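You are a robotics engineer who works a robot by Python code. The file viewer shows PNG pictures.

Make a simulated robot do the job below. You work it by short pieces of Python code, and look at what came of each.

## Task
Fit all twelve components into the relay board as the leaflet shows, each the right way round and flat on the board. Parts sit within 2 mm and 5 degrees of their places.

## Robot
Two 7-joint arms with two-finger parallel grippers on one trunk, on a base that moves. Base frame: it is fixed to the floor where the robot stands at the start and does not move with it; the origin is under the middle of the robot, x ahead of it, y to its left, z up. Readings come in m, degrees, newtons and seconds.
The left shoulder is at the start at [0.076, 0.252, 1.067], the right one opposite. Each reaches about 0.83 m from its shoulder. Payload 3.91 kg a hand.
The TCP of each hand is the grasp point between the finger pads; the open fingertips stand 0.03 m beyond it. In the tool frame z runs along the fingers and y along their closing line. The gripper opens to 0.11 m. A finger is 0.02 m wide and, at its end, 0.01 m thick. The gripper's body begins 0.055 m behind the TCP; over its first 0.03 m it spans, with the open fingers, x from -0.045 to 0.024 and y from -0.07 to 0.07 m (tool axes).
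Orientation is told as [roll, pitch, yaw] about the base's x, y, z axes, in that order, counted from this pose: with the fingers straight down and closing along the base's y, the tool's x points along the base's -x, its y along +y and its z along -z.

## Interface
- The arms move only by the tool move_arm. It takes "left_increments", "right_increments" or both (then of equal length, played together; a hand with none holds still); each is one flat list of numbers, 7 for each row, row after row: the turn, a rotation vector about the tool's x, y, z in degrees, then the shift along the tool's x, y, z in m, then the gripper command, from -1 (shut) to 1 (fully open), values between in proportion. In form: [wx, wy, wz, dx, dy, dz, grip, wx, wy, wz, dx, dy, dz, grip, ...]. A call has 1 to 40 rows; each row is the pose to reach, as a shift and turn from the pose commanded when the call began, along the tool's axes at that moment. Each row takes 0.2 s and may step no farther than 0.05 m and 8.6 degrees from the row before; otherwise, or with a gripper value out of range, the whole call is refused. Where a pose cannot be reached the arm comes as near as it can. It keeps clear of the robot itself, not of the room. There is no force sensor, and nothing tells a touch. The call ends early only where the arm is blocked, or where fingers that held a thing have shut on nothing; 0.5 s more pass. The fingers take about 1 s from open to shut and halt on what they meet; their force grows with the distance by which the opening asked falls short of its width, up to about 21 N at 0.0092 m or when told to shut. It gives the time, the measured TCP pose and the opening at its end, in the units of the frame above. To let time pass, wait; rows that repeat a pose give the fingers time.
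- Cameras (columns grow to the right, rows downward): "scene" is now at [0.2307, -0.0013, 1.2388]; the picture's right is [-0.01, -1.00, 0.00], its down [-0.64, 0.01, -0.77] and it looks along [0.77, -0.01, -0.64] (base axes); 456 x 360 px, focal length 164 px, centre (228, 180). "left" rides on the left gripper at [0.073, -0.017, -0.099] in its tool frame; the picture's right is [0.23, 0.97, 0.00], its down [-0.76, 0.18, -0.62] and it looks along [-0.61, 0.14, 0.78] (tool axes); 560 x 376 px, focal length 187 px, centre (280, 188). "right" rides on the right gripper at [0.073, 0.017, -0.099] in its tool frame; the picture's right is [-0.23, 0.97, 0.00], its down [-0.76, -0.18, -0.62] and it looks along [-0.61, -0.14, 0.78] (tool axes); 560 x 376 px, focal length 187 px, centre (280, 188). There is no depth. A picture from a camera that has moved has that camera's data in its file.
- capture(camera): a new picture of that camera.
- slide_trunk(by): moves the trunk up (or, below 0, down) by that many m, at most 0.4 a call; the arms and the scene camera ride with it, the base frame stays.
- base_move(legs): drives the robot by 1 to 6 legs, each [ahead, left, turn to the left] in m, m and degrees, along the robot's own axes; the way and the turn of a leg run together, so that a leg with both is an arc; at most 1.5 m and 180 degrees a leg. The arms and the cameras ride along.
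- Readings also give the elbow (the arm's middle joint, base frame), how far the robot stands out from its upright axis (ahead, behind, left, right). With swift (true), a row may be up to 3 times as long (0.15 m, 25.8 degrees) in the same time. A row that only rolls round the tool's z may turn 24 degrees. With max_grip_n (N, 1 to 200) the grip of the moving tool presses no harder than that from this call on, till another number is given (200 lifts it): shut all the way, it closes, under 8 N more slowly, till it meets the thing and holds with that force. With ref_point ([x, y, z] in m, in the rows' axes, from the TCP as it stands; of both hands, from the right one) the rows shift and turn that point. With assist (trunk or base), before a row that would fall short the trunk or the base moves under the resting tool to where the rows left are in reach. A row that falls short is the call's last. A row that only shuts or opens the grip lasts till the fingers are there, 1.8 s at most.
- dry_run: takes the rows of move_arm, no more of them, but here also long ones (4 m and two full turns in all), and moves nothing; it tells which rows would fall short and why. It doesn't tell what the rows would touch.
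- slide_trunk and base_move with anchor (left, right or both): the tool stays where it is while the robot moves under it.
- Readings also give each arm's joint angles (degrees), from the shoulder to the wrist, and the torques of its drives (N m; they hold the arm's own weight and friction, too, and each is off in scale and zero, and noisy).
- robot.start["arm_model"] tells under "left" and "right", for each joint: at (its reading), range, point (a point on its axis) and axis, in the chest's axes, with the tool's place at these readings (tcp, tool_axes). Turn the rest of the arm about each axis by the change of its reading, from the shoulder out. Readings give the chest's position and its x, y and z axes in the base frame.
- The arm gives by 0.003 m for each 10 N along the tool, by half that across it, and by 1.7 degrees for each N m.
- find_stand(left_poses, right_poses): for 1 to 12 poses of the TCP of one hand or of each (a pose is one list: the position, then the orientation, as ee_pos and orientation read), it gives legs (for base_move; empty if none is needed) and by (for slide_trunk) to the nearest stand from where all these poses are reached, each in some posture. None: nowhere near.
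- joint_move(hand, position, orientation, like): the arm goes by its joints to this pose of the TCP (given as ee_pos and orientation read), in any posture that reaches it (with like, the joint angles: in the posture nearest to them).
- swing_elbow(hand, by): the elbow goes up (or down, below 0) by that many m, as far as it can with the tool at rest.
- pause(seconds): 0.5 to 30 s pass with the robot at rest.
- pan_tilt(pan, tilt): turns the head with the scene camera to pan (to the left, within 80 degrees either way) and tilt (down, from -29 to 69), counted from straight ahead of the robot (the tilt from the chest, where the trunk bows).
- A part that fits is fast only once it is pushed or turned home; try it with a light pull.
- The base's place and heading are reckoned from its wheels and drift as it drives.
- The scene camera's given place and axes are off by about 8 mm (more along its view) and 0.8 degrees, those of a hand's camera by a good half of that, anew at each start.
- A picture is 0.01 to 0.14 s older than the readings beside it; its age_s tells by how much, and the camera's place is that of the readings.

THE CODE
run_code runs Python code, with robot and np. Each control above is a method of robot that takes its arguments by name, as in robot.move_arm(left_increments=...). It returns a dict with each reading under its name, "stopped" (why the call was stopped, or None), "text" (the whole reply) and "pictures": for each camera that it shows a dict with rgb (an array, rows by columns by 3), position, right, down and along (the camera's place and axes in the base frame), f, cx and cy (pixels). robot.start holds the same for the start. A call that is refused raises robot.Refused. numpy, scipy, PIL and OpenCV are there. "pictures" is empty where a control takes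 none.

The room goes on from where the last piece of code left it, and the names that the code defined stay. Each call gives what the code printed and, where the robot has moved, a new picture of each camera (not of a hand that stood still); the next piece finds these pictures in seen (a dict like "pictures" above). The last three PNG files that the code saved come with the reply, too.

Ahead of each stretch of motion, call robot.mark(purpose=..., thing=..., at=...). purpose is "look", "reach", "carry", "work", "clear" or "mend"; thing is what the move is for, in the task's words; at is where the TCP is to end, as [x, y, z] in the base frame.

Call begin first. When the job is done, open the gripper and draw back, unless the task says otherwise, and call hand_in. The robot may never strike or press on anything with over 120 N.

Request:
begin()

```text
The code runs in /workdir/runs/start0.
time: 0.0
left_ee_pos: [0.3909, 0.1852, 1.1134]
left_orientation: [0.0, 0.0, 0.1]
left_width: 0.11
left_joint angles: [139.6, 41.4, -66.2, 114.2, 119.1, -115.2, 82.3]
left_joint torques: [10.65, -2.56, 6.29, -3.53, 0.03, -0.04, -0.12]
left_elbow: [0.3274, 0.4503, 1.1605]
right_ee_pos: [0.4173, -0.1088, 1.2073]
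right_orientation: [0.0, 0.0, 0.1]
right_width: 0.1101
right_joint angles: [156.8, 24.9, -76.9, 89.4, -55.4, 115.2, -103.6]
right_joint torques: [14.4, -0.65, 6.75, -3.75, -0.09, -0.09, -0.07]
right_elbow: [0.3309, -0.3666, 1.2516]
trunk travel left (down, up): [-0.33, 0.185]
robot x, y, heading: [0.0007, -0.0004, -0.0]
stands out: [0.463, 0.311, 0.525, 0.438]
chest position: [0.0588, -0.0011, 1.0785]
chest axes: [[0.8483, 0.0, -0.5296], [0.0, 1.0, 0.0], [0.5296, 0.0, 0.8483]]
head pan, tilt: [-0.8, 39.6]
at 0 s; pictures: scene, right, left
```

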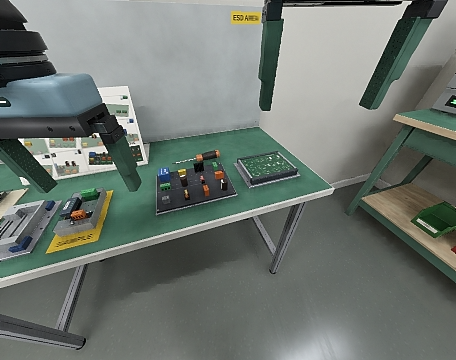

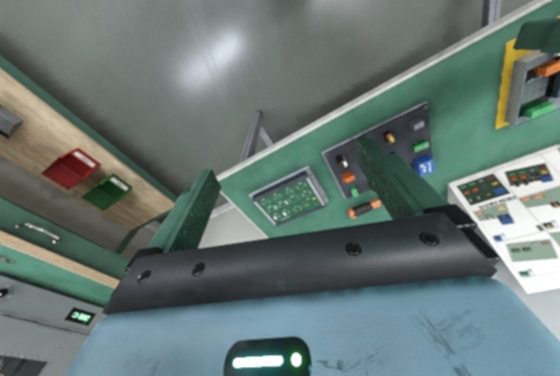

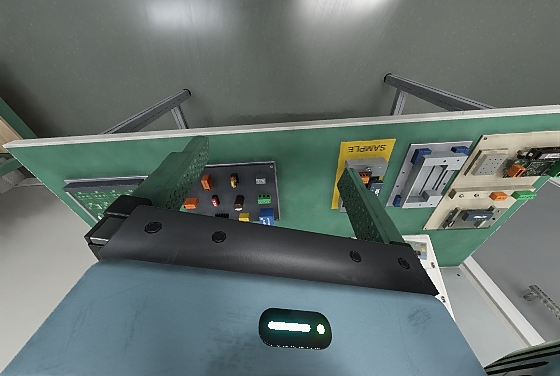

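```python
import numpy as np, cv2, json
from PIL import Image
s=robot.start
print(s.keys())
for k,v in s.items():
    if k not in('pictures','text'): print(k,v)
for c,p in s['pictures'].items():
    print(c,{k:(v if k!='rgb' else v.shape) for k,v in p.items()})
def up(p,name,box=None,sc=3):
    im=p['rgb'] if isinstance(p,dict) else p
    if box is not None:
        im=im[box[1]:box[3],box[0]:box[2]]
    im=cv2.resize(np.ascontiguousarray(im),None,fx=sc,fy=sc,interpolation=cv2.INTER_CUBIC)
    Image.fromarray(im.astype(np.uint8)).save(name)
up(s['pictures']['scene'],'a.png',sc=3)
up(s['pictures']['left'],'b.png',sc=3)
up(s['pictures']['right'],'c.png',sc=3)
```

```text
dict_keys(['stopped', 'text', 'time', 'left_ee_pos', 'left_orientation', 'left_width', 'left_joint angles', 'left_joint torques', 'left_elbow', 'right_ee_pos', 'right_orientation', 'right_width', 'right_joint angles', 'right_joint torques', 'right_elbow', 'trunk travel left (down, up)', 'robot x, y, heading', 'stands out', 'chest position', 'chest axes', 'head pan, tilt', 'pictures', 'arm_model'])
stopped None
time 0.0
left_ee_pos [0.3909, 0.1852, 1.1134]
left_orientation [0.0, 0.0, 0.1]
left_width 0.11
left_joint angles [139.6, 41.4, -66.2, 114.2, 119.1, -115.2, 82.3]
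left_joint torques [10.65, -2.56, 6.29, -3.53, 0.03, -0.04, -0.12]
left_elbow [0.3274, 0.4503, 1.1605]
right_ee_pos [0.4173, -0.1088, 1.2073]
right_orientation [0.0, 0.0, 0.1]
right_width 0.1101
right_joint angles [156.8, 24.9, -76.9, 89.4, -55.4, 115.2, -103.6]
right_joint torques [14.4, -0.65, 6.75, -3.75, -0.09, -0.09, -0.07]
right_elbow [0.3309, -0.3666, 1.2516]
trunk travel left (down, up) [-0.33, 0.185]
robot x, y, heading [0.0007, -0.0004, -0.0]
stands out [0.463, 0.311, 0.525, 0.438]
chest position [0.0588, -0.0011, 1.0785]
chest axes [[0.8483, 0.0, -0.5296], [0.0, 1.0, 0.0], [0.5296, 0.0, 0.8483]]
head pan, tilt [-0.8, 39.6]
arm_model {'left': {'at': [139.64, 41.44, -66.19, 114.15, 119.11, -115.17, 82.3], 'range': [[-66.0, 170.0], [-23.0, 147.0], [-147.0, 147.0], [2.0, 144.0], [-164.0, 164.0], [-115.0, 115.0], [-172.0, 172.0]], 'point': [[0.02, 0.182, 0.0], [0.02, 0.252, 0.0], [0.0685, 0.3181, 0.057], [0.1841, 0.4517, 0.2118], [0.1865, 0.3733, 0.2782], [0.1611, 0.186, 0.3671], [0.1902, 0.1859, 0.3205]], 'axis': [[0.0, -1.0, 0.0], [-0.762, 0.0, 0.6476], [-0.4854, -0.6619, -0.5712], [0.8702, -0.3026, -0.3889], [0.1215, 0.8966, -0.4259], [-0.8405, -0.1353, -0.5246], [-0.5295, 0.0004, 0.8483]], 'slides': [False, False, False, False, False, False, False], 'tcp': [0.2617, 0.1859, 0.2059], 'tool_axes': [[-0.8483, -0.0013, -0.5295], [-0.0009, 1.0, -0.001], [0.5295, -0.0004, -0.8483]]}, 'right': {'at': [156.76, 24.87, -76.86, 89.44, -55.43, 115.16, -103.64], 'range': [[-66.0, 170.0], [-23.0, 147.0], [-147.0, 147.0], [2.0, 144.0], [-164.0, 164.0], [-115.0, 115.0], [-172.0, 172.0]], 'point': [[0.02, -0.182, 0.0], [0.02, -0.252, 0.0], [0.0557, -0.294, 0.0832], [0.1377, -0.3655, 0.2914], [0.1442, -0.2919, 0.3629], [0.135, -0.1082, 0.4619], [0.1641, -0.1082, 0.4153]], 'axis':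 [[0.0, -1.0, 0.0], [0.9189, 0.0, -0.3946], [0.358, -0.4206, 0.8336], [-0.9325, -0.2063, 0.2964], [-0.0438, 0.8794, 0.4741], [-0.8243, 0.2363, -0.5145], [0.5295, 0.0003, -0.8483]], 'slides': [False, False, False, False, False, False, False], 'tcp': [0.2356, -0.1081, 0.3008], 'tool_axes': [[-0.8483, 0.0005, -0.5295], [0.0003, 1.0, 0.0005], [0.5295, 0.0003, -0.8483]]}}
scene {'position': array([ 0.2307, -0.0013,  1.2388]), 'right': array([-0.0138, -0.9999,  0.    ]), 'down': array([-0.6375,  0.0088, -0.7704]), 'along': array([ 0.7703, -0.0107, -0.6376]), 'f': 164.1, 'cx': 228.0, 'cy': 180.0, 'age_s': 0.029, 'rgb': (360, 456, 3)}
right {'position': array([ 0.3452, -0.0915,  1.3073]), 'right': array([0.228 , 0.9736, 0.0011]), 'down': array([ 0.7621, -0.1792,  0.6222]), 'along': array([ 0.606 , -0.141 , -0.7828]), 'f': 186.6, 'cx': 280.0, 'cy': 188.0, 'age_s': 0.025, 'rgb': (376, 560, 3)}
left {'position': array([0.3176, 0.1698, 1.2125]), 'right': array([-0.2282,  0.9736, -0.0011]), 'down': array([0.7618, 0.1794, 0.6224]), 'along': array([ 0.6062,  0.1413, -0.7827]), 'f': 186.6, 'cx': 280.0, 'cy': 188.0, 'age_s': 0.021, 'rgb': (376, 560, 3)}
at 0 s; pictures: a.png, b.png, c.png
```

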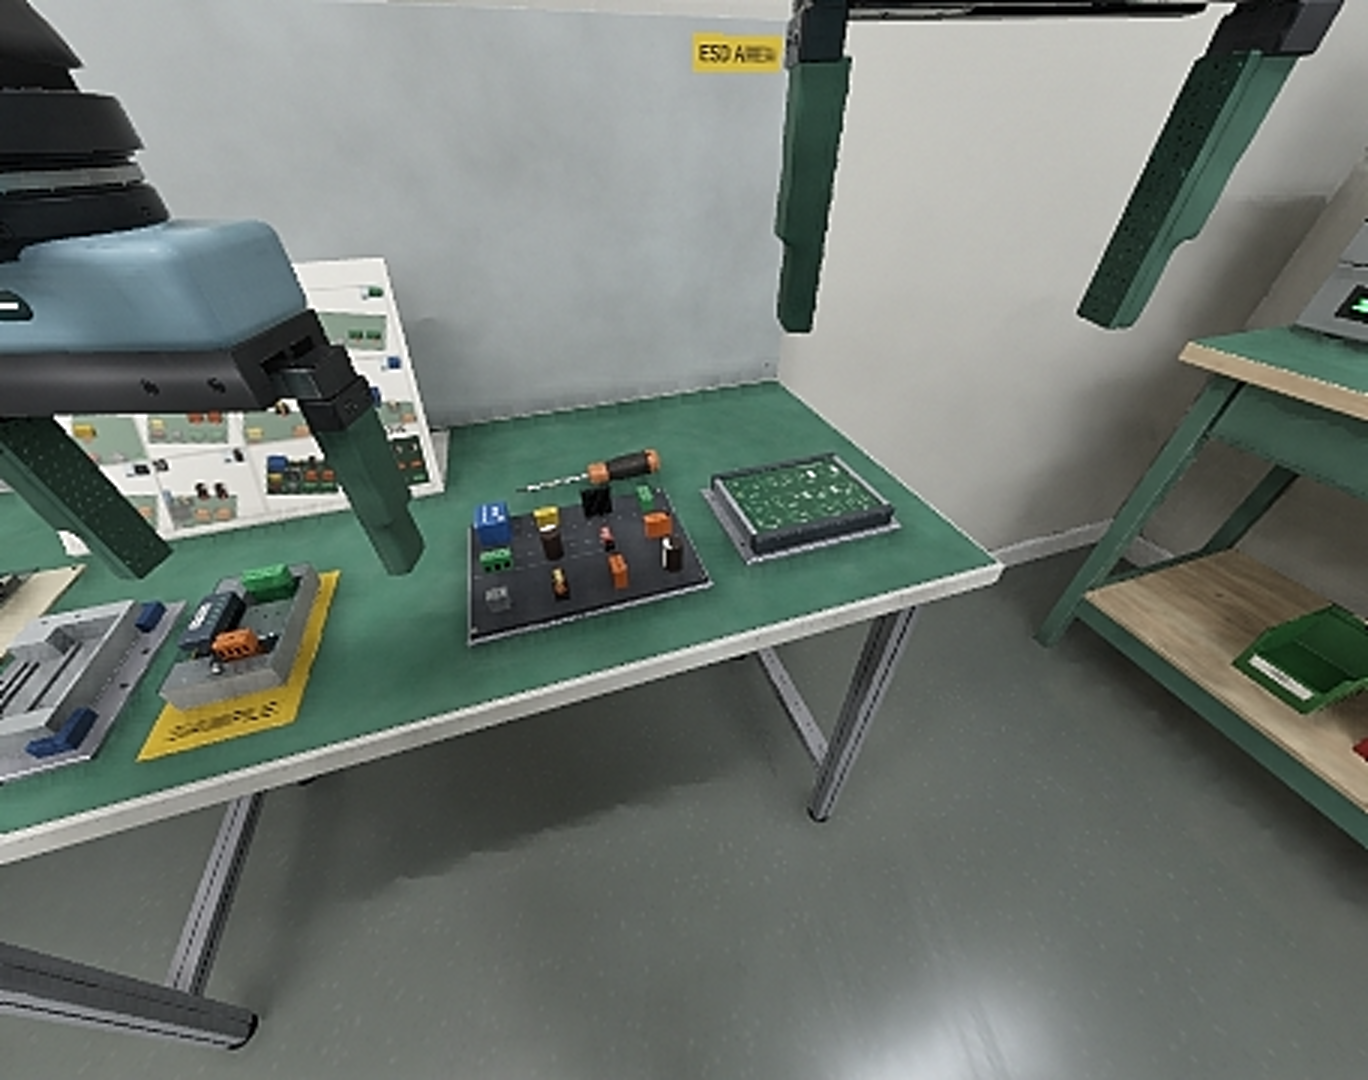

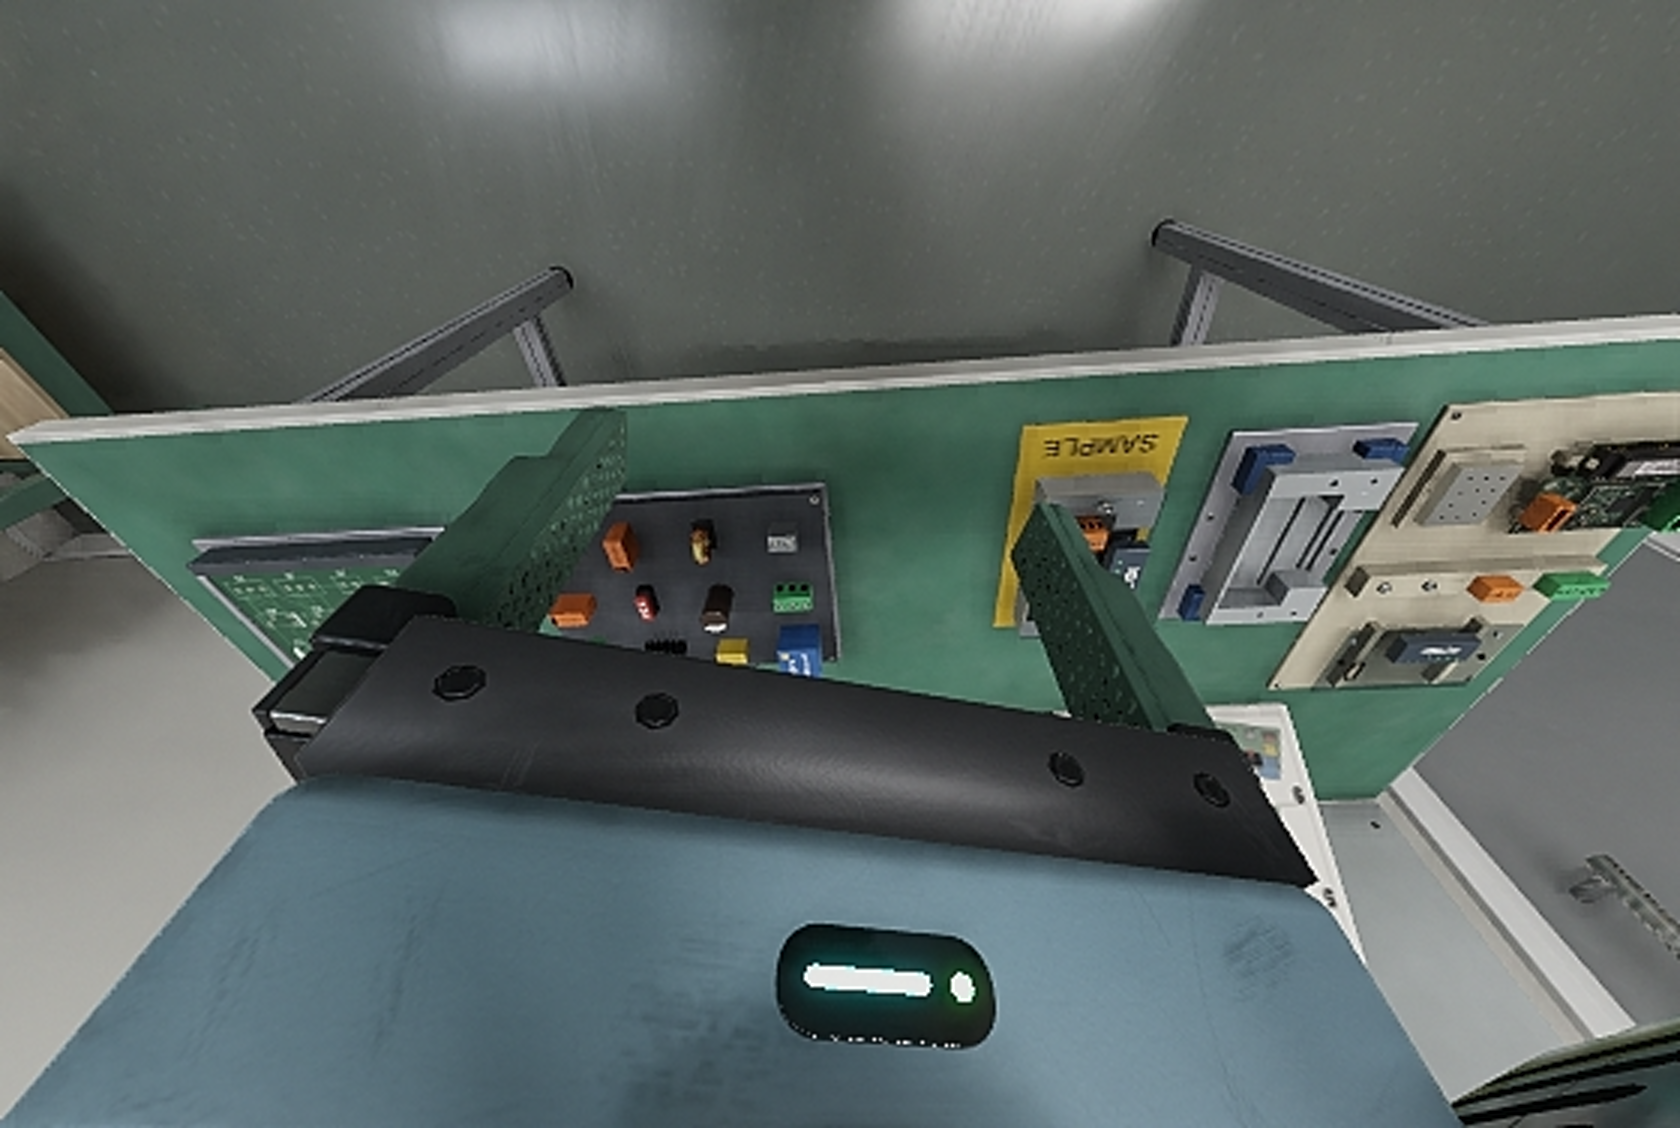

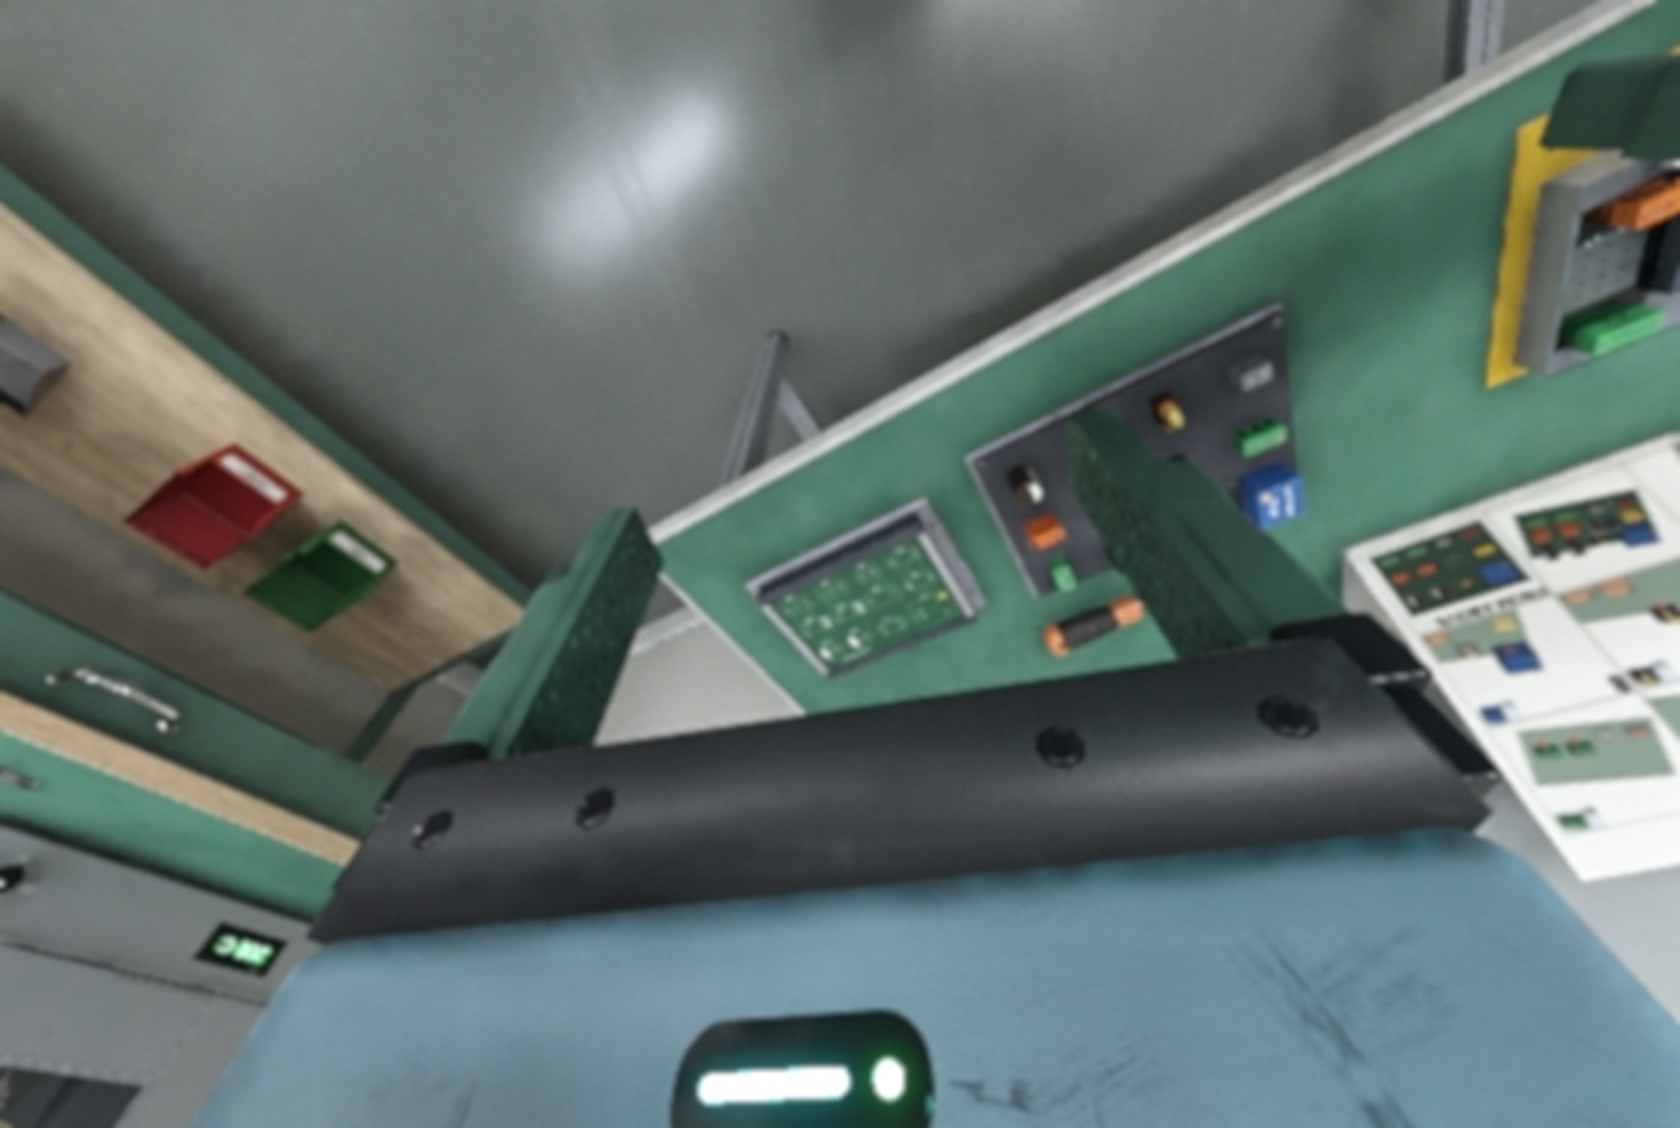

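```python
from scipy.spatial.transform import Rotation as Rot
np.set_printoptions(precision=4,suppress=True,linewidth=160)
def ray(p,u,v):
    d=p['along']+p['right']*(u-p['cx'])/p['f']+p['down']*(v-p['cy'])/p['f']
    return np.array(p['position']),d/np.linalg.norm(d)
def tri(obs):
    A=np.zeros((3,3));b=np.zeros(3)
    for p,u,v in obs:
        o,d=ray(p,u,v);M=np.eye(3)-np.outer(d,d);A+=M;b+=M@o
    X=np.linalg.solve(A,b)
    return X,[np.round(proj(p,X)-[u,v],1).tolist() for p,u,v in obs]
def proj(p,X):
    d=np.asarray(X)-p['position'];z=d@p['along']
    return np.stack([p['cx']+p['f']*(d@p['right'])/z,p['cy']+p['f']*(d@p['down'])/z],-1)
def onz(p,u,v,z):
    o,d=ray(p,u,v);return o+d*(z-o[2])/d[2]
P=s['pictures'];S,L,R=P['scene'],P['left'],P['right']
print('tray FL',tri([(S,470/3,642/3),(L,828/3,484/3),(R,1283/3,305/3)]))
print('tray FR',tri([(S,713/3,583/3),(R,966/3,460/3)]))
print('table corner',tri([(S,1000/3,567/3),(L,12/3,440/3)]))
print('sample FR',tri([(S,294/3,722/3),(L,1023/3,425/3),(R,1520/3,127/3)]))
print('sample FL',tri([(S,137/3,759/3),(L,1188/3,416/3)]))
print('board plate FR',tri([(S,901/3,526/3),(L,193/3,540/3),(R,747/3,585/3)]))
print('board plate FL',tri([(S,748/3,563/3),(R,925/3,499/3)]))
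print('leaflet BR',tri([(S,444/3,490/3),(R,1345/3,550/3)]))
print('leaflet TR',tri([(S,384/3,258/3),(R,1585/3,880/3)]))
print('leaflet BL',tri([(S,68/3,555/3),(L,1285/3,705/3)]))
```

```text
tray FL (array([0.5267, 0.2039, 0.8619]), [[-2.3, 2.4], [-2.5, 2.4], [-0.7, 0.5]])
tray FR (array([ 0.59  , -0.0374,  0.8827]), [[0.5, 0.3], [0.6, 0.2]])
table corner (array([ 0.6269, -0.3588,  0.8575]), [[-0.7, 2.3], [-3.3, 3.0]])
sample FR (array([0.4472, 0.3202, 0.8653]), [[-2.6, 1.7], [-2.1, 1.0], [-0.7, 1.1]])
sample FL (array([0.4179, 0.4226, 0.8655]), [[-2.9, 1.7], [-2.7, 1.6]])
board plate FR (array([ 0.6942, -0.2714,  0.8624]), [[-0.2, 2.5], [-2.8, 3.7], [0.4, -0.2]])
board plate FL (array([ 0.6206, -0.0766,  0.8823]), [[0.4, 0.2], [0.5, 0.2]])
leaflet BR (array([0.7654, 0.3014, 0.884 ]), [[-0.1, -0.1], [-0.3, -0.1]])
leaflet TR (array([0.9126, 0.3536, 1.1235]), [[-0.5, -0.5], [-1.3, -0.7]])
leaflet BL (array([0.6655, 0.7063, 0.862 ]), [[-1.0, 0.6], [-0.9, 0.6]])
at 0 s; pictures: none, as the robot has not moved
```

```python
import pickle, time
from scipy.spatial.transform import Slerp
from scipy.optimize import least_squares
R0=np.diag([-1.,1,-1])
def Rof(o): return Rot.from_euler('xyz',o,degrees=True).as_matrix()@R0
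def oof(Rm): return Rot.from_matrix(Rm@R0.T).as_euler('xyz',degrees=True)
def camR(p): return np.stack([p['right'],p['down'],p['along']],1)
for h in('left','right'):
    Rt=Rof(s[h+'_orientation']);p=P[h]
    print(h,Rt.T@(p['position']-s[h+'_ee_pos']));print(Rt.T@camR(p))
AM=s['arm_model']
def fk(h,q):
    m=AM[h];Rm=np.eye(3);t=np.zeros(3);pts=[]
    for i in range(7):
        a=np.array(m['axis'][i]);a=a/np.linalg.norm(a);c=np.array(m['point'][i])
        pts.append(Rm@c+t)
        Ri=Rot.from_rotvec(a*np.radians(q[i]-m['at'][i])).as_matrix()
        t=t+Rm@(c-Ri@c);Rm=Rm@Ri
    return Rm@np.array(m['tcp'])+t,Rm@np.array(m['tool_axes']).T,np.array(pts)
def chest(st): return np.array(st['chest position']),np.array(st['chest axes']).T
cp,cR=chest(s)
t,Rm,pts=fk('left',s['left_joint angles']);print(cp+cR@t,cR@Rm,cp+pts@cR.T)
# noise between captures
a=robot.capture(camera='left');b=robot.capture(camera='left')
print(a.keys());print(a['text'])
d=a['pictures']['left']['rgb'].astype(float)-b['pictures']['left']['rgb']
print(d.std(),np.abs(d).max())
```

```text
left [ 0.0733 -0.0153 -0.0991]
[[ 0.2265 -0.7621 -0.6064]
 [ 0.974   0.1781  0.1402]
 [ 0.0011 -0.6224  0.7827]]
right [ 0.0721  0.0174 -0.1   ]
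[[-0.2297 -0.7618 -0.6058]
 [ 0.9732 -0.1805 -0.1421]
 [-0.0011 -0.6222  0.7828]]
[0.3897 0.1847 1.1142] [[-1.     -0.0001 -0.0005]
 [-0.0001  1.      0.0009]
 [ 0.0005  0.001  -1.    ]] [[0.0758 0.1809 1.0679]
 [0.0758 0.2509 1.0679]
 [0.1472 0.3169 1.0905]
 [0.3273 0.4504 1.1605]
 [0.3645 0.3719 1.2155]
 [0.3898 0.1845 1.3042]
 [0.3898 0.1845 1.2493]]
dict_keys(['stopped', 'text', 'taken', 'pictures'])
taken
5.857209080493056 38.0
at 0 s; pictures: none, as the robot has not moved
```

```python
ST={k:v for k,v in s.items() if k not in('pictures','arm_model')}
LOG=[dict(ST)];SH={}
def upd(r):
    ST.update({k:v for k,v in r.items() if k!='pictures'});LOG.append(dict(ST))
    if r.get('stopped'): print('STOPPED',r['stopped']);print(r['text'])
    return r
def shot(cam,name=None,n=12):
    acc=0
    for i in range(n):
        p=robot.capture(camera=cam)['pictures'][cam];acc=acc+p['rgb'].astype(np.float32)
    p=dict(p);p['rgb']=acc/n;p['st']=dict(ST);p['cam']=cam
    p['cmd']={h:(CMD[h][0].copy(),CMD[h][1].copy()) for h in CMD}
    if name: SH[name]=p;pickle.dump(p,open('sh_'+name+'.pkl','wb'))
    return p
def up(p,name,box=None,sc=3,rot=False,gam=1.0):
    im=p['rgb'] if isinstance(p,dict) else p
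    if box is not None: im=im[box[1]:box[3],box[0]:box[2]]
    im=cv2.resize(np.ascontiguousarray(im).astype(np.float32),None,fx=sc,fy=sc,interpolation=cv2.INTER_CUBIC)
    if rot: im=im[::-1,::-1]
    im=255*(np.clip(im,0,255)/255)**gam
    if name: Image.fromarray(im.astype(np.uint8)).save(name)
    return np.ascontiguousarray(im.astype(np.uint8))
CMD={h:(np.array(s[h+'_ee_pos']),Rof([0,0,0])) for h in('left','right')}
GRIP={'left':1.0,'right':1.0}
def w2g(w): return float(np.clip(w/0.11*2-1,-1,1))
def rows_of(h,poses,grips):
    p0,Rc=CMD[h];out=[]
    for (p,Rm),g in zip(poses,grips):
        out+=list(np.degrees(Rot.from_matrix(Rc.T@Rm).as_rotvec()))+list(Rc.T@(p-p0))+[g]
    return [float(x) for x in out]
t0=time.time()
for c in('scene','left','right'): shot(c,c+'0')
print(time.time()-t0)
print(SH['left0']['position'],SH['left0']['along'])
CT={'left':(np.array([0.073,-0.017,-0.099]),Rof([0,0,0]).T@camR(L)),'right':(np.array([0.073,0.017,-0.099]),Rof([0,0,0]).T@camR(R))}
def vcam(h,p,Rm):
    Rc=Rm@CT[h][1]
    return dict(position=p+Rm@CT[h][0],right=Rc[:,0],down=Rc[:,1],along=Rc[:,2],f=186.6,cx=280,cy=188)
for z in (0.86,0.87,0.88):
    a=onz(L,12/3,438/3,z);b=onz(L,1680/3,338/3,z);print(z,a,b,np.degrees(np.arctan2(-(b-a)[0],(b-a)[1])))
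    a=onz(S,1000/3,565/3,z);b=onz(S,0,833/3,z);print(z,a,b,np.degrees(np.arctan2(-(b-a)[0],(b-a)[1])))
up(SH['scene0'],'a.png',box=(0,70,330,260),sc=5)
up(SH['left0'],'b.png',box=(40,130,330,240),sc=6,rot=True)
```

```text
10.864959001541138
[0.3176 0.1698 1.2125] [ 0.6062  0.1413 -0.7827]
0.86 [ 0.6131 -0.3426  0.86  ] [0.3027 0.6905 0.86  ] 16.723474856112016
0.86 [ 0.6388 -0.3663  0.86  ] [0.3724 0.4769 0.86  ] 17.532502386976734
0.87 [ 0.6047 -0.3281  0.87  ] [0.3031 0.6757 0.87  ] 16.72347485611201
0.87 [ 0.628  -0.3567  0.87  ] [0.3687 0.4643 0.87  ] 17.532502386976734
0.88 [ 0.5964 -0.3136  0.88  ] [0.3035 0.661  0.88  ] 16.723474856112013
0.88 [ 0.6173 -0.347   0.88  ] [0.3649 0.4517 0.88  ] 17.532502386976738
at 0 s; pictures: a.png, b.png
```

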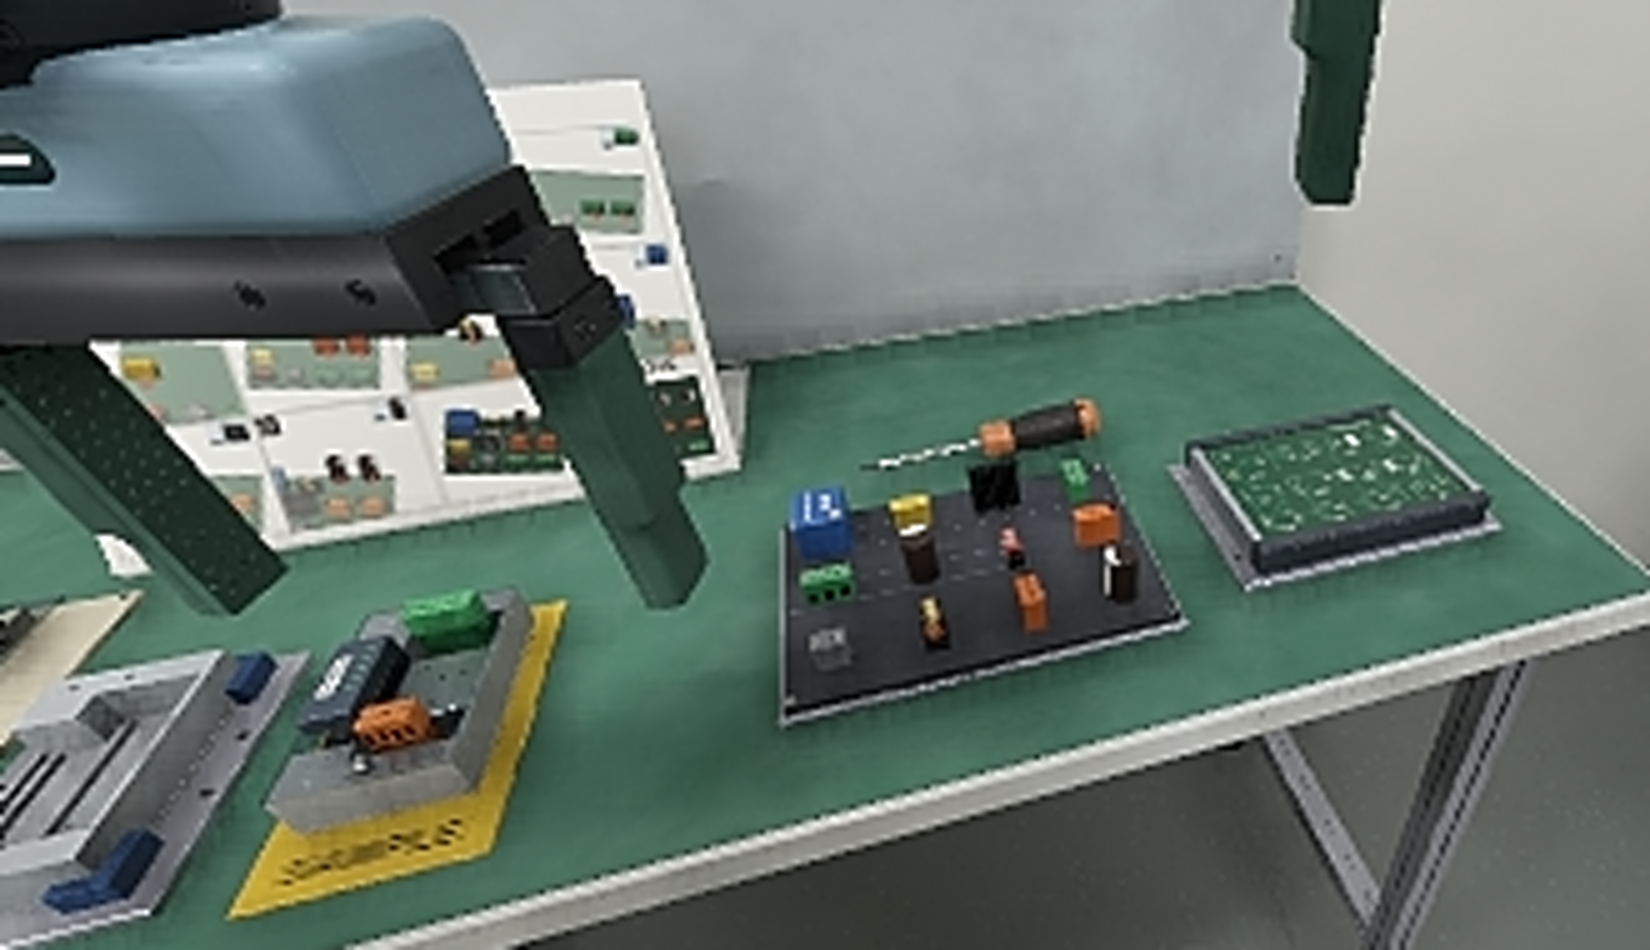

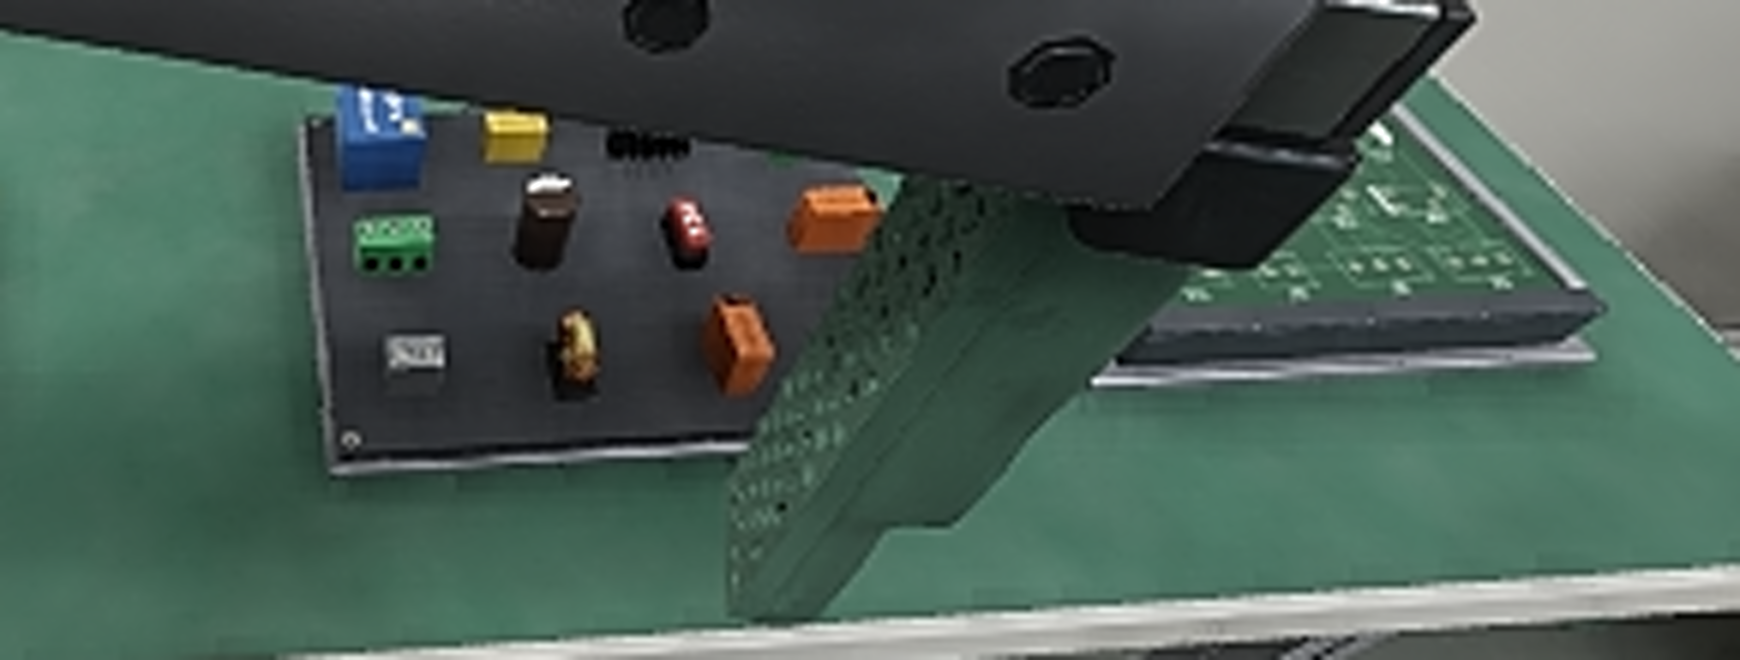

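```python
TH=17.0
nA=np.array([np.cos(np.radians(TH)),np.sin(np.radians(TH)),0]);nL=np.array([-nA[1],nA[0],0]);Z=np.array([0,0,1.])
BR=onz(S,444/3,490/3,0.872);BL=onz(S,68/3,555/3,0.872);print(BR,BL,np.linalg.norm(BR-BL))
e1=(BL-BR)/np.linalg.norm(BL-BR);fw=np.cross(e1,Z)
o,d=ray(S,384/3,258/3);tt=((BR-o)@e1)/(d@e1);TRc=o+d*tt;print(TRc,(TRc-BR)@fw,(TRc-BR)[2])
def sim(h,p,Rm,polys,base):
    im=base['rgb'].astype(np.uint8).copy();v=vcam(h,p,Rm)
    for pl in polys: cv2.polylines(im,[proj(v,np.array(pl)).round().astype(np.int32)],True,(255,0,0),1)
    return im
upv=np.array([0.9126,0.3536,1.1235])-np.array([0.7654,0.3014,0.884]);upv*=1.03
lf=[BR,BL,BL+upv,BR+upv];cen=np.mean(lf,0);nrm=np.cross(upv,e1);nrm/=np.linalg.norm(nrm);print(cen,nrm)
ims=[]
for pit,dist,sh in((35,0.28,0.0),(45,0.28,0.0),(45,0.24,0.0),(45,0.22,-0.03)):
    Rm=Rot.from_euler('z',TH-2,degrees=True).as_matrix()@Rof([0,-pit,0])@Rot.from_euler('z',13,degrees=True).as_matrix()
    c=cen+nrm*dist+sh*upv/np.linalg.norm(upv);p=c-Rm@CT['left'][0]
    print(p,oof(Rm),'tip clearance',[(p+Rm@[0,y,0.03]-cen)@nrm for y in(-.06,.06)])
    ims.append(sim('left',p,Rm,[lf],SH['left0']))
Image.fromarray(np.vstack([np.hstack(ims[:2]),np.hstack(ims[2:])])).save('a.png')
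```

```text
[0.7827 0.3108 0.872 ] [0.6569 0.6871 0.872 ] 0.39682924623745336
[0.9214 0.3571 1.1203] 0.14619266496773187 0.24827934456142253
[0.7956 0.5258 0.9953] [-0.7945 -0.2655  0.5462]
[0.6873 0.4822 1.1102] [  8.9513 -33.9781  -0.7399] tip clearance [np.float64(0.1405456772120811), np.float64(0.12456670627967853)]
[0.6919 0.4834 1.1313] [ 12.6777 -43.5497  -3.0817] tip clearance [np.float64(0.14427673168312183), np.float64(0.13279537444632838)]
[0.7237 0.4941 1.1094] [ 12.6777 -43.5497  -3.0817] tip clearance [np.float64(0.10427673168312182), np.float64(0.09279537444632839)]
[0.7242 0.4939 1.0734] [ 12.6777 -43.5497  -3.0817] tip clearance [np.float64(0.08427673168312179), np.float64(0.07279537444632836)]
at 0 s; pictures: a.png
```

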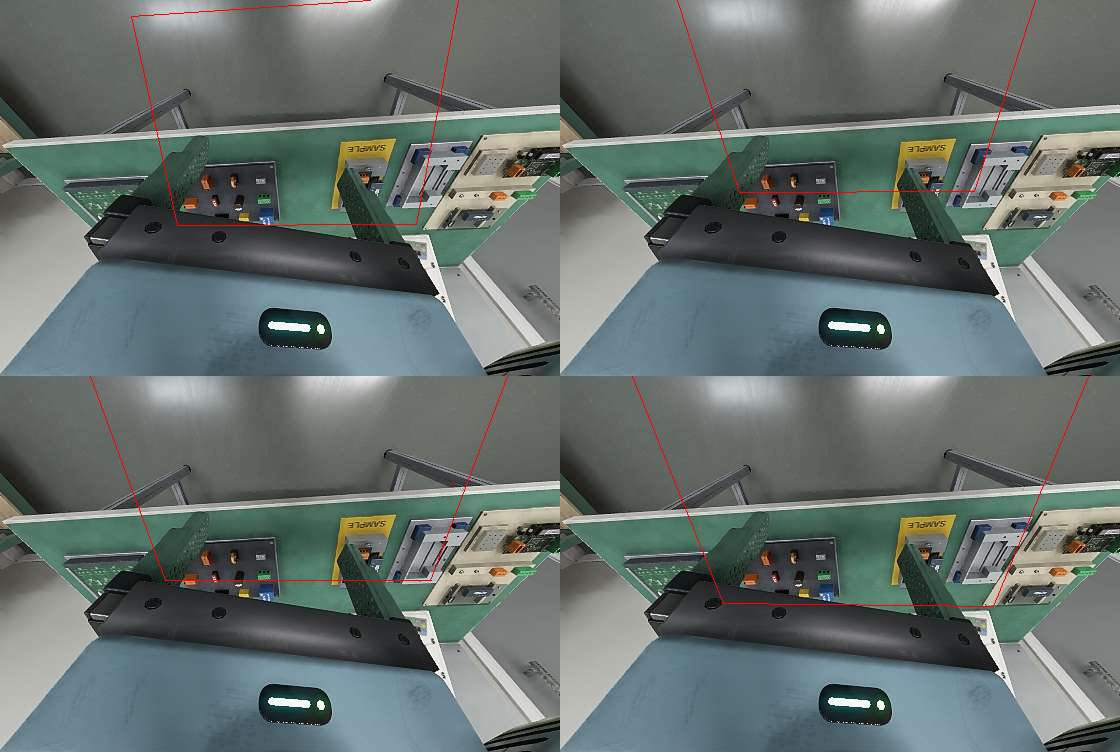

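```python
def ease(n):
    t=np.arange(1,n+1)/n;return 0.5*t+0.5*(3*t*t-2*t**3)
def line(p0,Ra,p1,Rb,v=0.04,w=7.5,nmin=1):
    ang=np.degrees(Rot.from_matrix(Ra.T@Rb).magnitude())
    n=max(nmin,int(np.ceil(1.25*max(np.linalg.norm(p1-p0)/v,ang/w))))
    rv=Rot.from_matrix(Ra.T@Rb).as_rotvec()
    return [(p0+(p1-p0)*t,Ra@Rot.from_rotvec(rv*t).as_matrix()) for t in ease(n)]
def play(h,poses,grips=None,dry=False,**kw):
    if grips is None: grips=[GRIP[h]]*len(poses)
    elif np.isscalar(grips): grips=[grips]*len(poses)
    a={h+'_increments':rows_of(h,poses,grips)}
    if dry: return robot.dry_run(**a)
    r=upd(robot.move_arm(**a,**kw))
    if r.get('stopped'): CMD[h]=(np.array(r[h+'_ee_pos']),Rof(r[h+'_orientation']))
    else: CMD[h]=(poses[-1][0].copy(),poses[-1][1].copy())
    GRIP[h]=grips[-1];LOG[-1]['cmd']=(CMD[h][0].copy(),CMD[h][1].copy())
    print('t',r['time'],'cmd',CMD[h][0],oof(CMD[h][1]),'read',r[h+'_ee_pos'],r[h+'_orientation'],'w',r[h+'_width'])
    return r
def Rz(a): return Rot.from_euler('z',a,degrees=True).as_matrix()
Rm=Rz(TH+1)@Rof([0,-40,0])@Rz(10)
c=cen+nrm*0.25+0.02*upv/np.linalg.norm(upv);p=c-Rm@CT['left'][0]
path=line(*CMD['left'],p,Rm);print(p,len(path))
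r=play('left',path,dry=True);print(r)
```

```text
[0.7211 0.5043 1.1209] 15
{'stopped': None, 'text': 'every row is in reach', 'every row is in reach': '', 'pictures': {}}
at 0 s; pictures: scene
```

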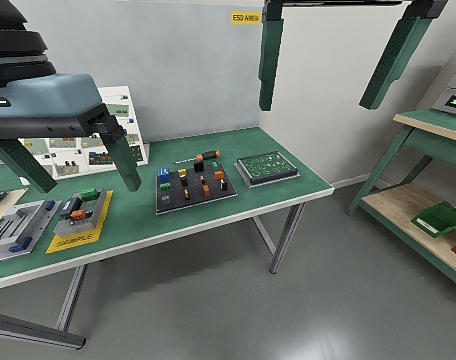

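```python
robot.mark(purpose='look',thing='leaflet',at=[float(x) for x in p])
r=play('left',path)
print(r['text'])
q=shot('left','leaf1',20);shot('scene','scene1');shot('right','right1')
up(q,'a.png',box=(50,0,510,230),sc=4,rot=True)
up(SH['scene1'],'b.png',box=(0,60,200,200),sc=6)
```

```text
t 3.5 cmd [0.7211 0.5043 1.1209] [  8.2901 -39.2735   5.0375] read [0.7201, 0.5045, 1.1219] [8.1, -38.9, 5.1] w 0.11
time: 3.5
left_ee_pos: [0.7201, 0.5045, 1.1219]
left_orientation: [8.1, -38.9, 5.1]
left_width: 0.11
left_joint angles: [138.2, 44.7, -79.5, 50.2, 69.8, -77.4, 11.9]
left_joint torques: [14.12, -4.2, 5.52, 1.03, -0.19, 0.57, -0.07]
left_elbow: [0.3213, 0.467, 1.1449]
right_ee_pos: [0.4174, -0.1089, 1.2072]
right_orientation: [0.0, 0.0, 0.1]
right_width: 0.1101
right_joint angles: [156.7, 24.9, -76.9, 89.5, -55.5, 115.1, -103.6]
right_joint torques: [14.04, -0.52, 6.45, -3.53, -0.06, -0.04, -0.08]
right_elbow: [0.3298, -0.3685, 1.2521]
left joints allow a turn about the tool's z of: [180.0, -160.0]
trunk travel left (down, up): [-0.33, 0.185]
robot x, y, heading: [0.0007, -0.0004, -0.0]
stands out: [0.757, 0.31, 0.576, 0.438]
chest position: [0.0588, -0.0012, 1.0789]
chest axes: [[0.8485, 0.0, -0.5292], [0.0, 1.0, 0.0001], [0.5292, -0.0001, 0.8485]]
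head pan, tilt: [-0.8, 39.6]
at 4 s; pictures: scene, left, a.png, b.png
```

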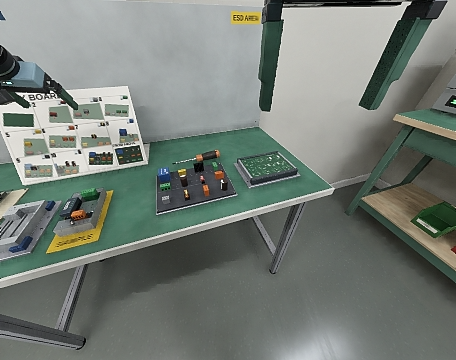

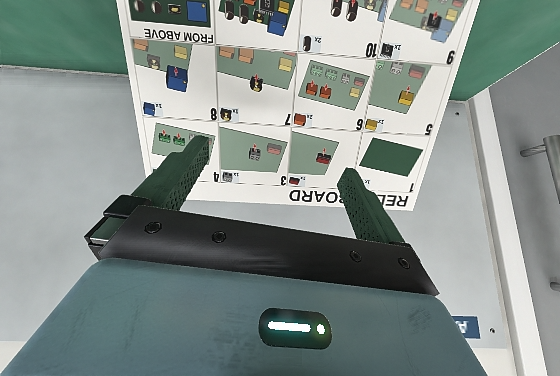

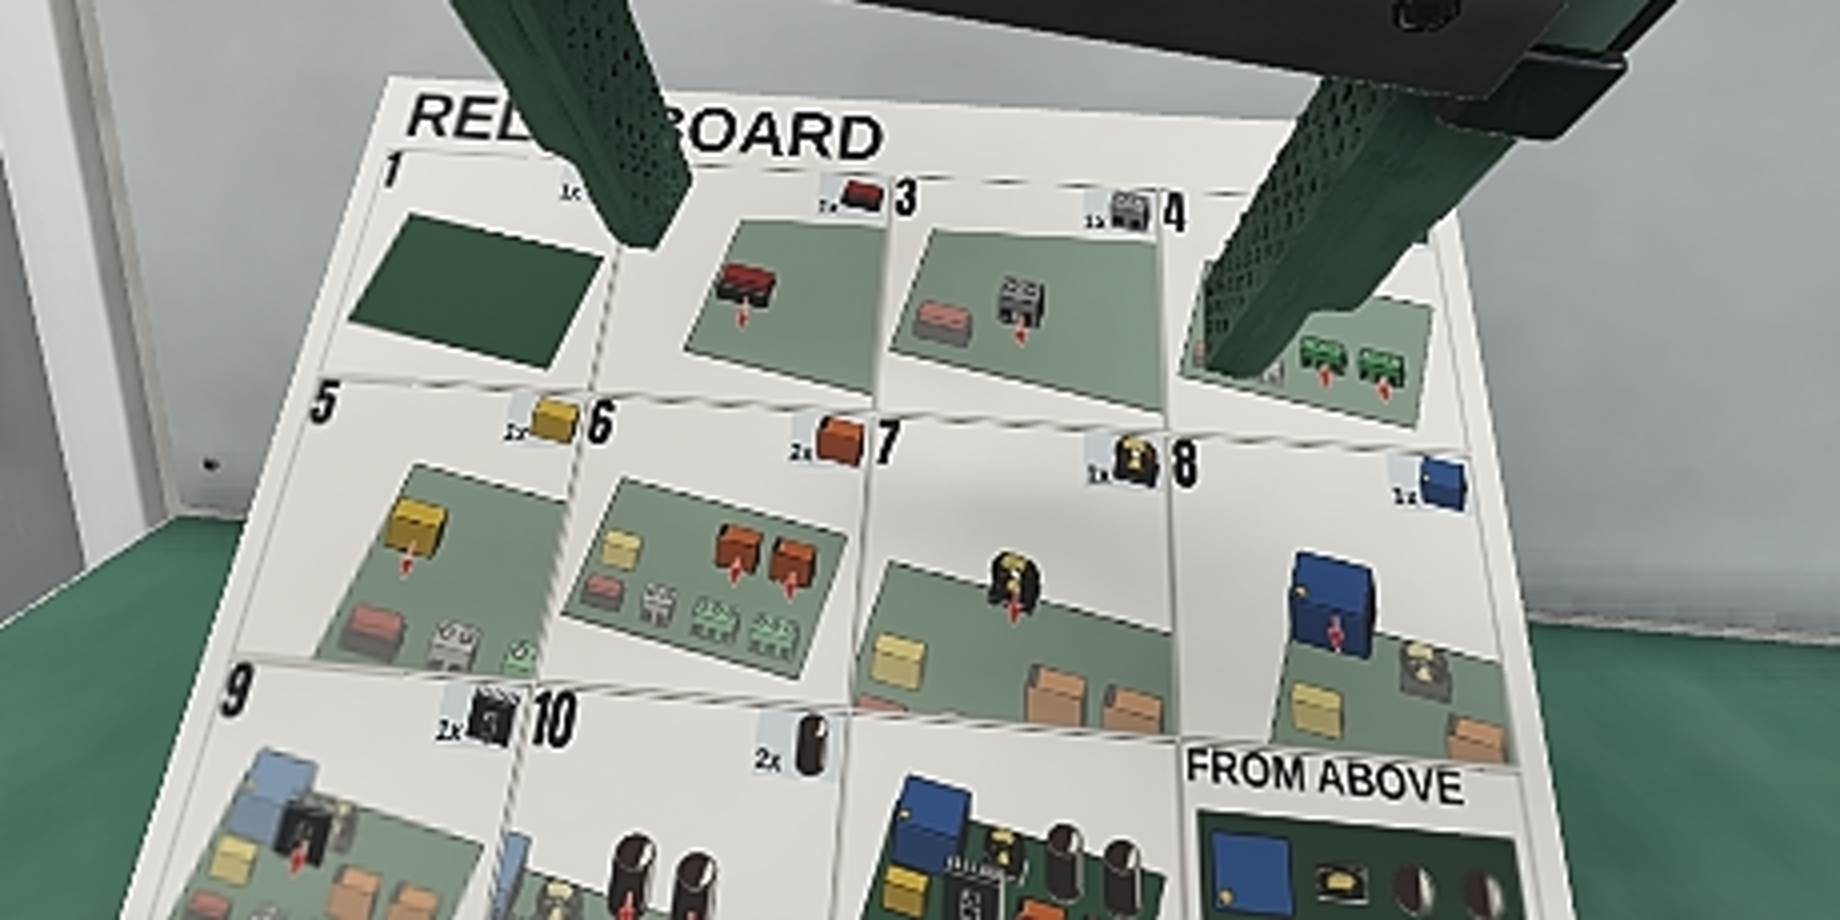

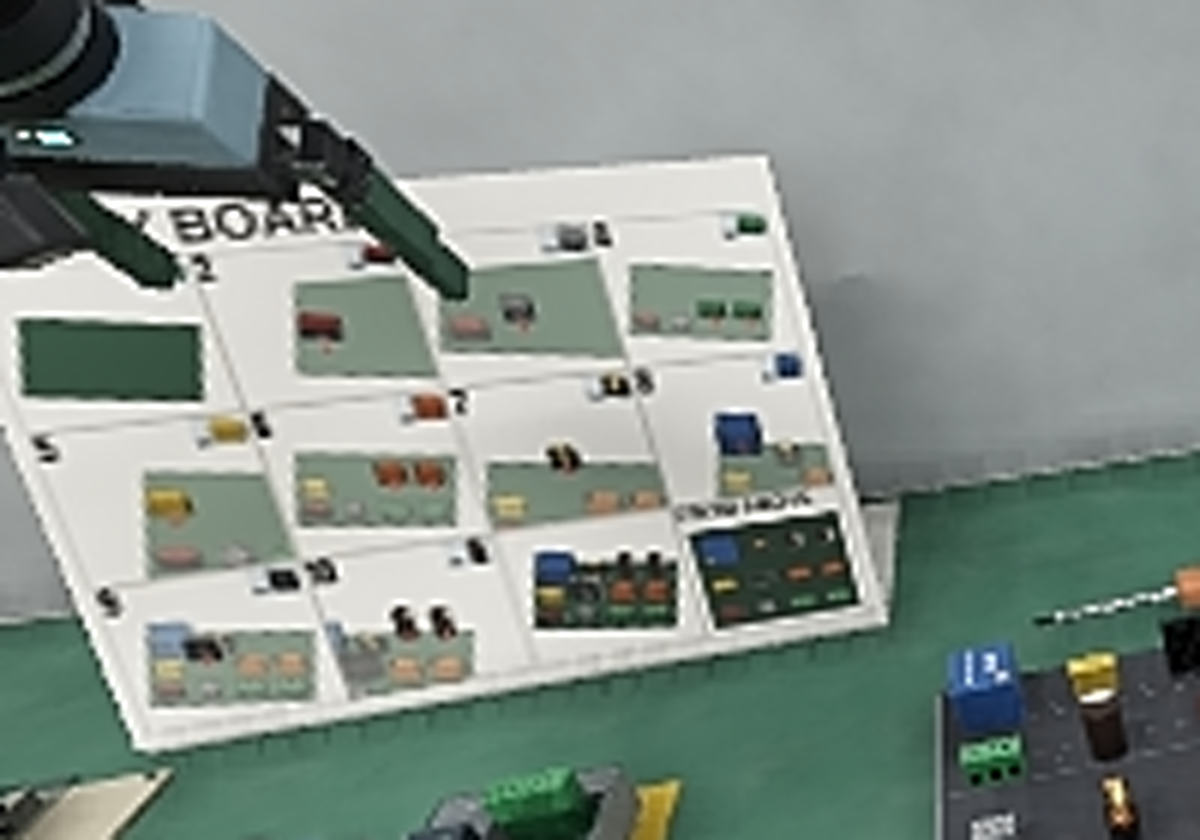

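```python
q=SH['leaf1'];S1=SH['scene1'];R1=SH['right1']
def unr(x,y,box,sc): return box[2]-x/sc, box[3]-y/sc
def un(x,y,box,sc): return box[0]+x/sc, box[1]+y/sc
bl=(50,0,510,230);bs=(0,60,200,200)
pts=[]
for a,b in (((1197,810),(690,533)),((1516,838),(836,511)),((1442,483),(788,366)),((840,440),(428,408)),((350,318),(24,397)),((555,420),(227,430)),((1130,212),(571,238)),((637,858),(404,620))):
    X,e=tri([(q,*unr(*a,bl,4)),(S1,*un(*b,bs,6))]);pts.append(X);print(X,e,(X-cen)@nrm)
pts=np.array(pts);c2=pts.mean(0);n2=np.linalg.svd(pts-c2)[2][2];n2*=np.sign(n2@nrm);print(n2)
def onpl(p,u,v,c,n):
    o,d=ray(p,u,v);return o+d*((c-o)@n)/(d@n)
tg=onpl(S1,*un(690,585,bs,6),c2,n2);print(tg)
pan=[onpl(S1,*un(*a,bs,6),c2,n2) for a in((500,535),(840,485),(880,615),(535,665))]
Rm=Rz(TH+1)@Rof([0,-42,0])@Rz(10)
dirv=Rm@CT['left'][1]@np.array([0,-115/186.6,1]);c=tg-dirv*0.18/(-dirv@n2);p=c-Rm@CT['left'][0]
print(p,'clear',[(p+Rm@[x,y,0.03]-c2)@n2 for y in(-.065,.065) for x in(-.01,.01)],[(p+Rm@[x,y,0.03])[2] for y in(-.065,.065) for x in(-.01,.01)])
Image.fromarray(sim('left',p,Rm,[pan],SH['left0'])).save('a.png')
path=line(*CMD['left'],p,Rm,v=0.03);print(play('left',path,dry=True)['text'])
up(q,'b.png',box=(130,50,290,190),sc=9,rot=True)
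up(q,'c.png',box=(280,0,470,190),sc=7,rot=True)
```

```text
[0.8134 0.4395 0.9178] [[-1.6, 3.0], [-0.5, 0.8]] -0.03355547494133505
[0.8376 0.3517 0.9207] [[-0.9, 2.8], [-0.3, 0.8]] -0.02788602219380535
[0.883  0.3721 1.0032] [[-0.5, 1.8], [-0.0, 0.7]] -0.024318960292430775
[0.8283 0.5709 0.9993] [[-0.7, 0.9], [-0.2, 0.4]] -0.0358283630242544
[0.7829 0.7513 1.0278] [[-2.7, -1.1], [-1.9, -0.4]] -0.03204764793129802
[0.7999 0.6723 0.998 ] [[-2.0, 0.7], [-1.0, 0.4]] -0.04087904399514626
[0.8976 0.4833 1.0791] [[-0.1, 0.8], [0.1, 0.4]] -0.023938393696645938
[0.7525 0.5986 0.8932] [[-2.8, 1.7], [-1.0, 0.5]] -0.04084153919861932
[-0.8318 -0.2393  0.5008]
[0.7971 0.4406 0.8918]
[0.7806 0.4385 0.9891] clear [np.float64(0.0329118671234124), np.float64(0.03907512032336485), np.float64(0.02974026964331746), np.float64(0.035903522843269975)] [np.float64(0.9658480305067015), np.float64(0.9526687303283022), np.float64(0.9809531608607014), np.float64(0.9677738606823022)]
every row is in reach
at 4 s; pictures: scene, a.png, b.png, c.png
```

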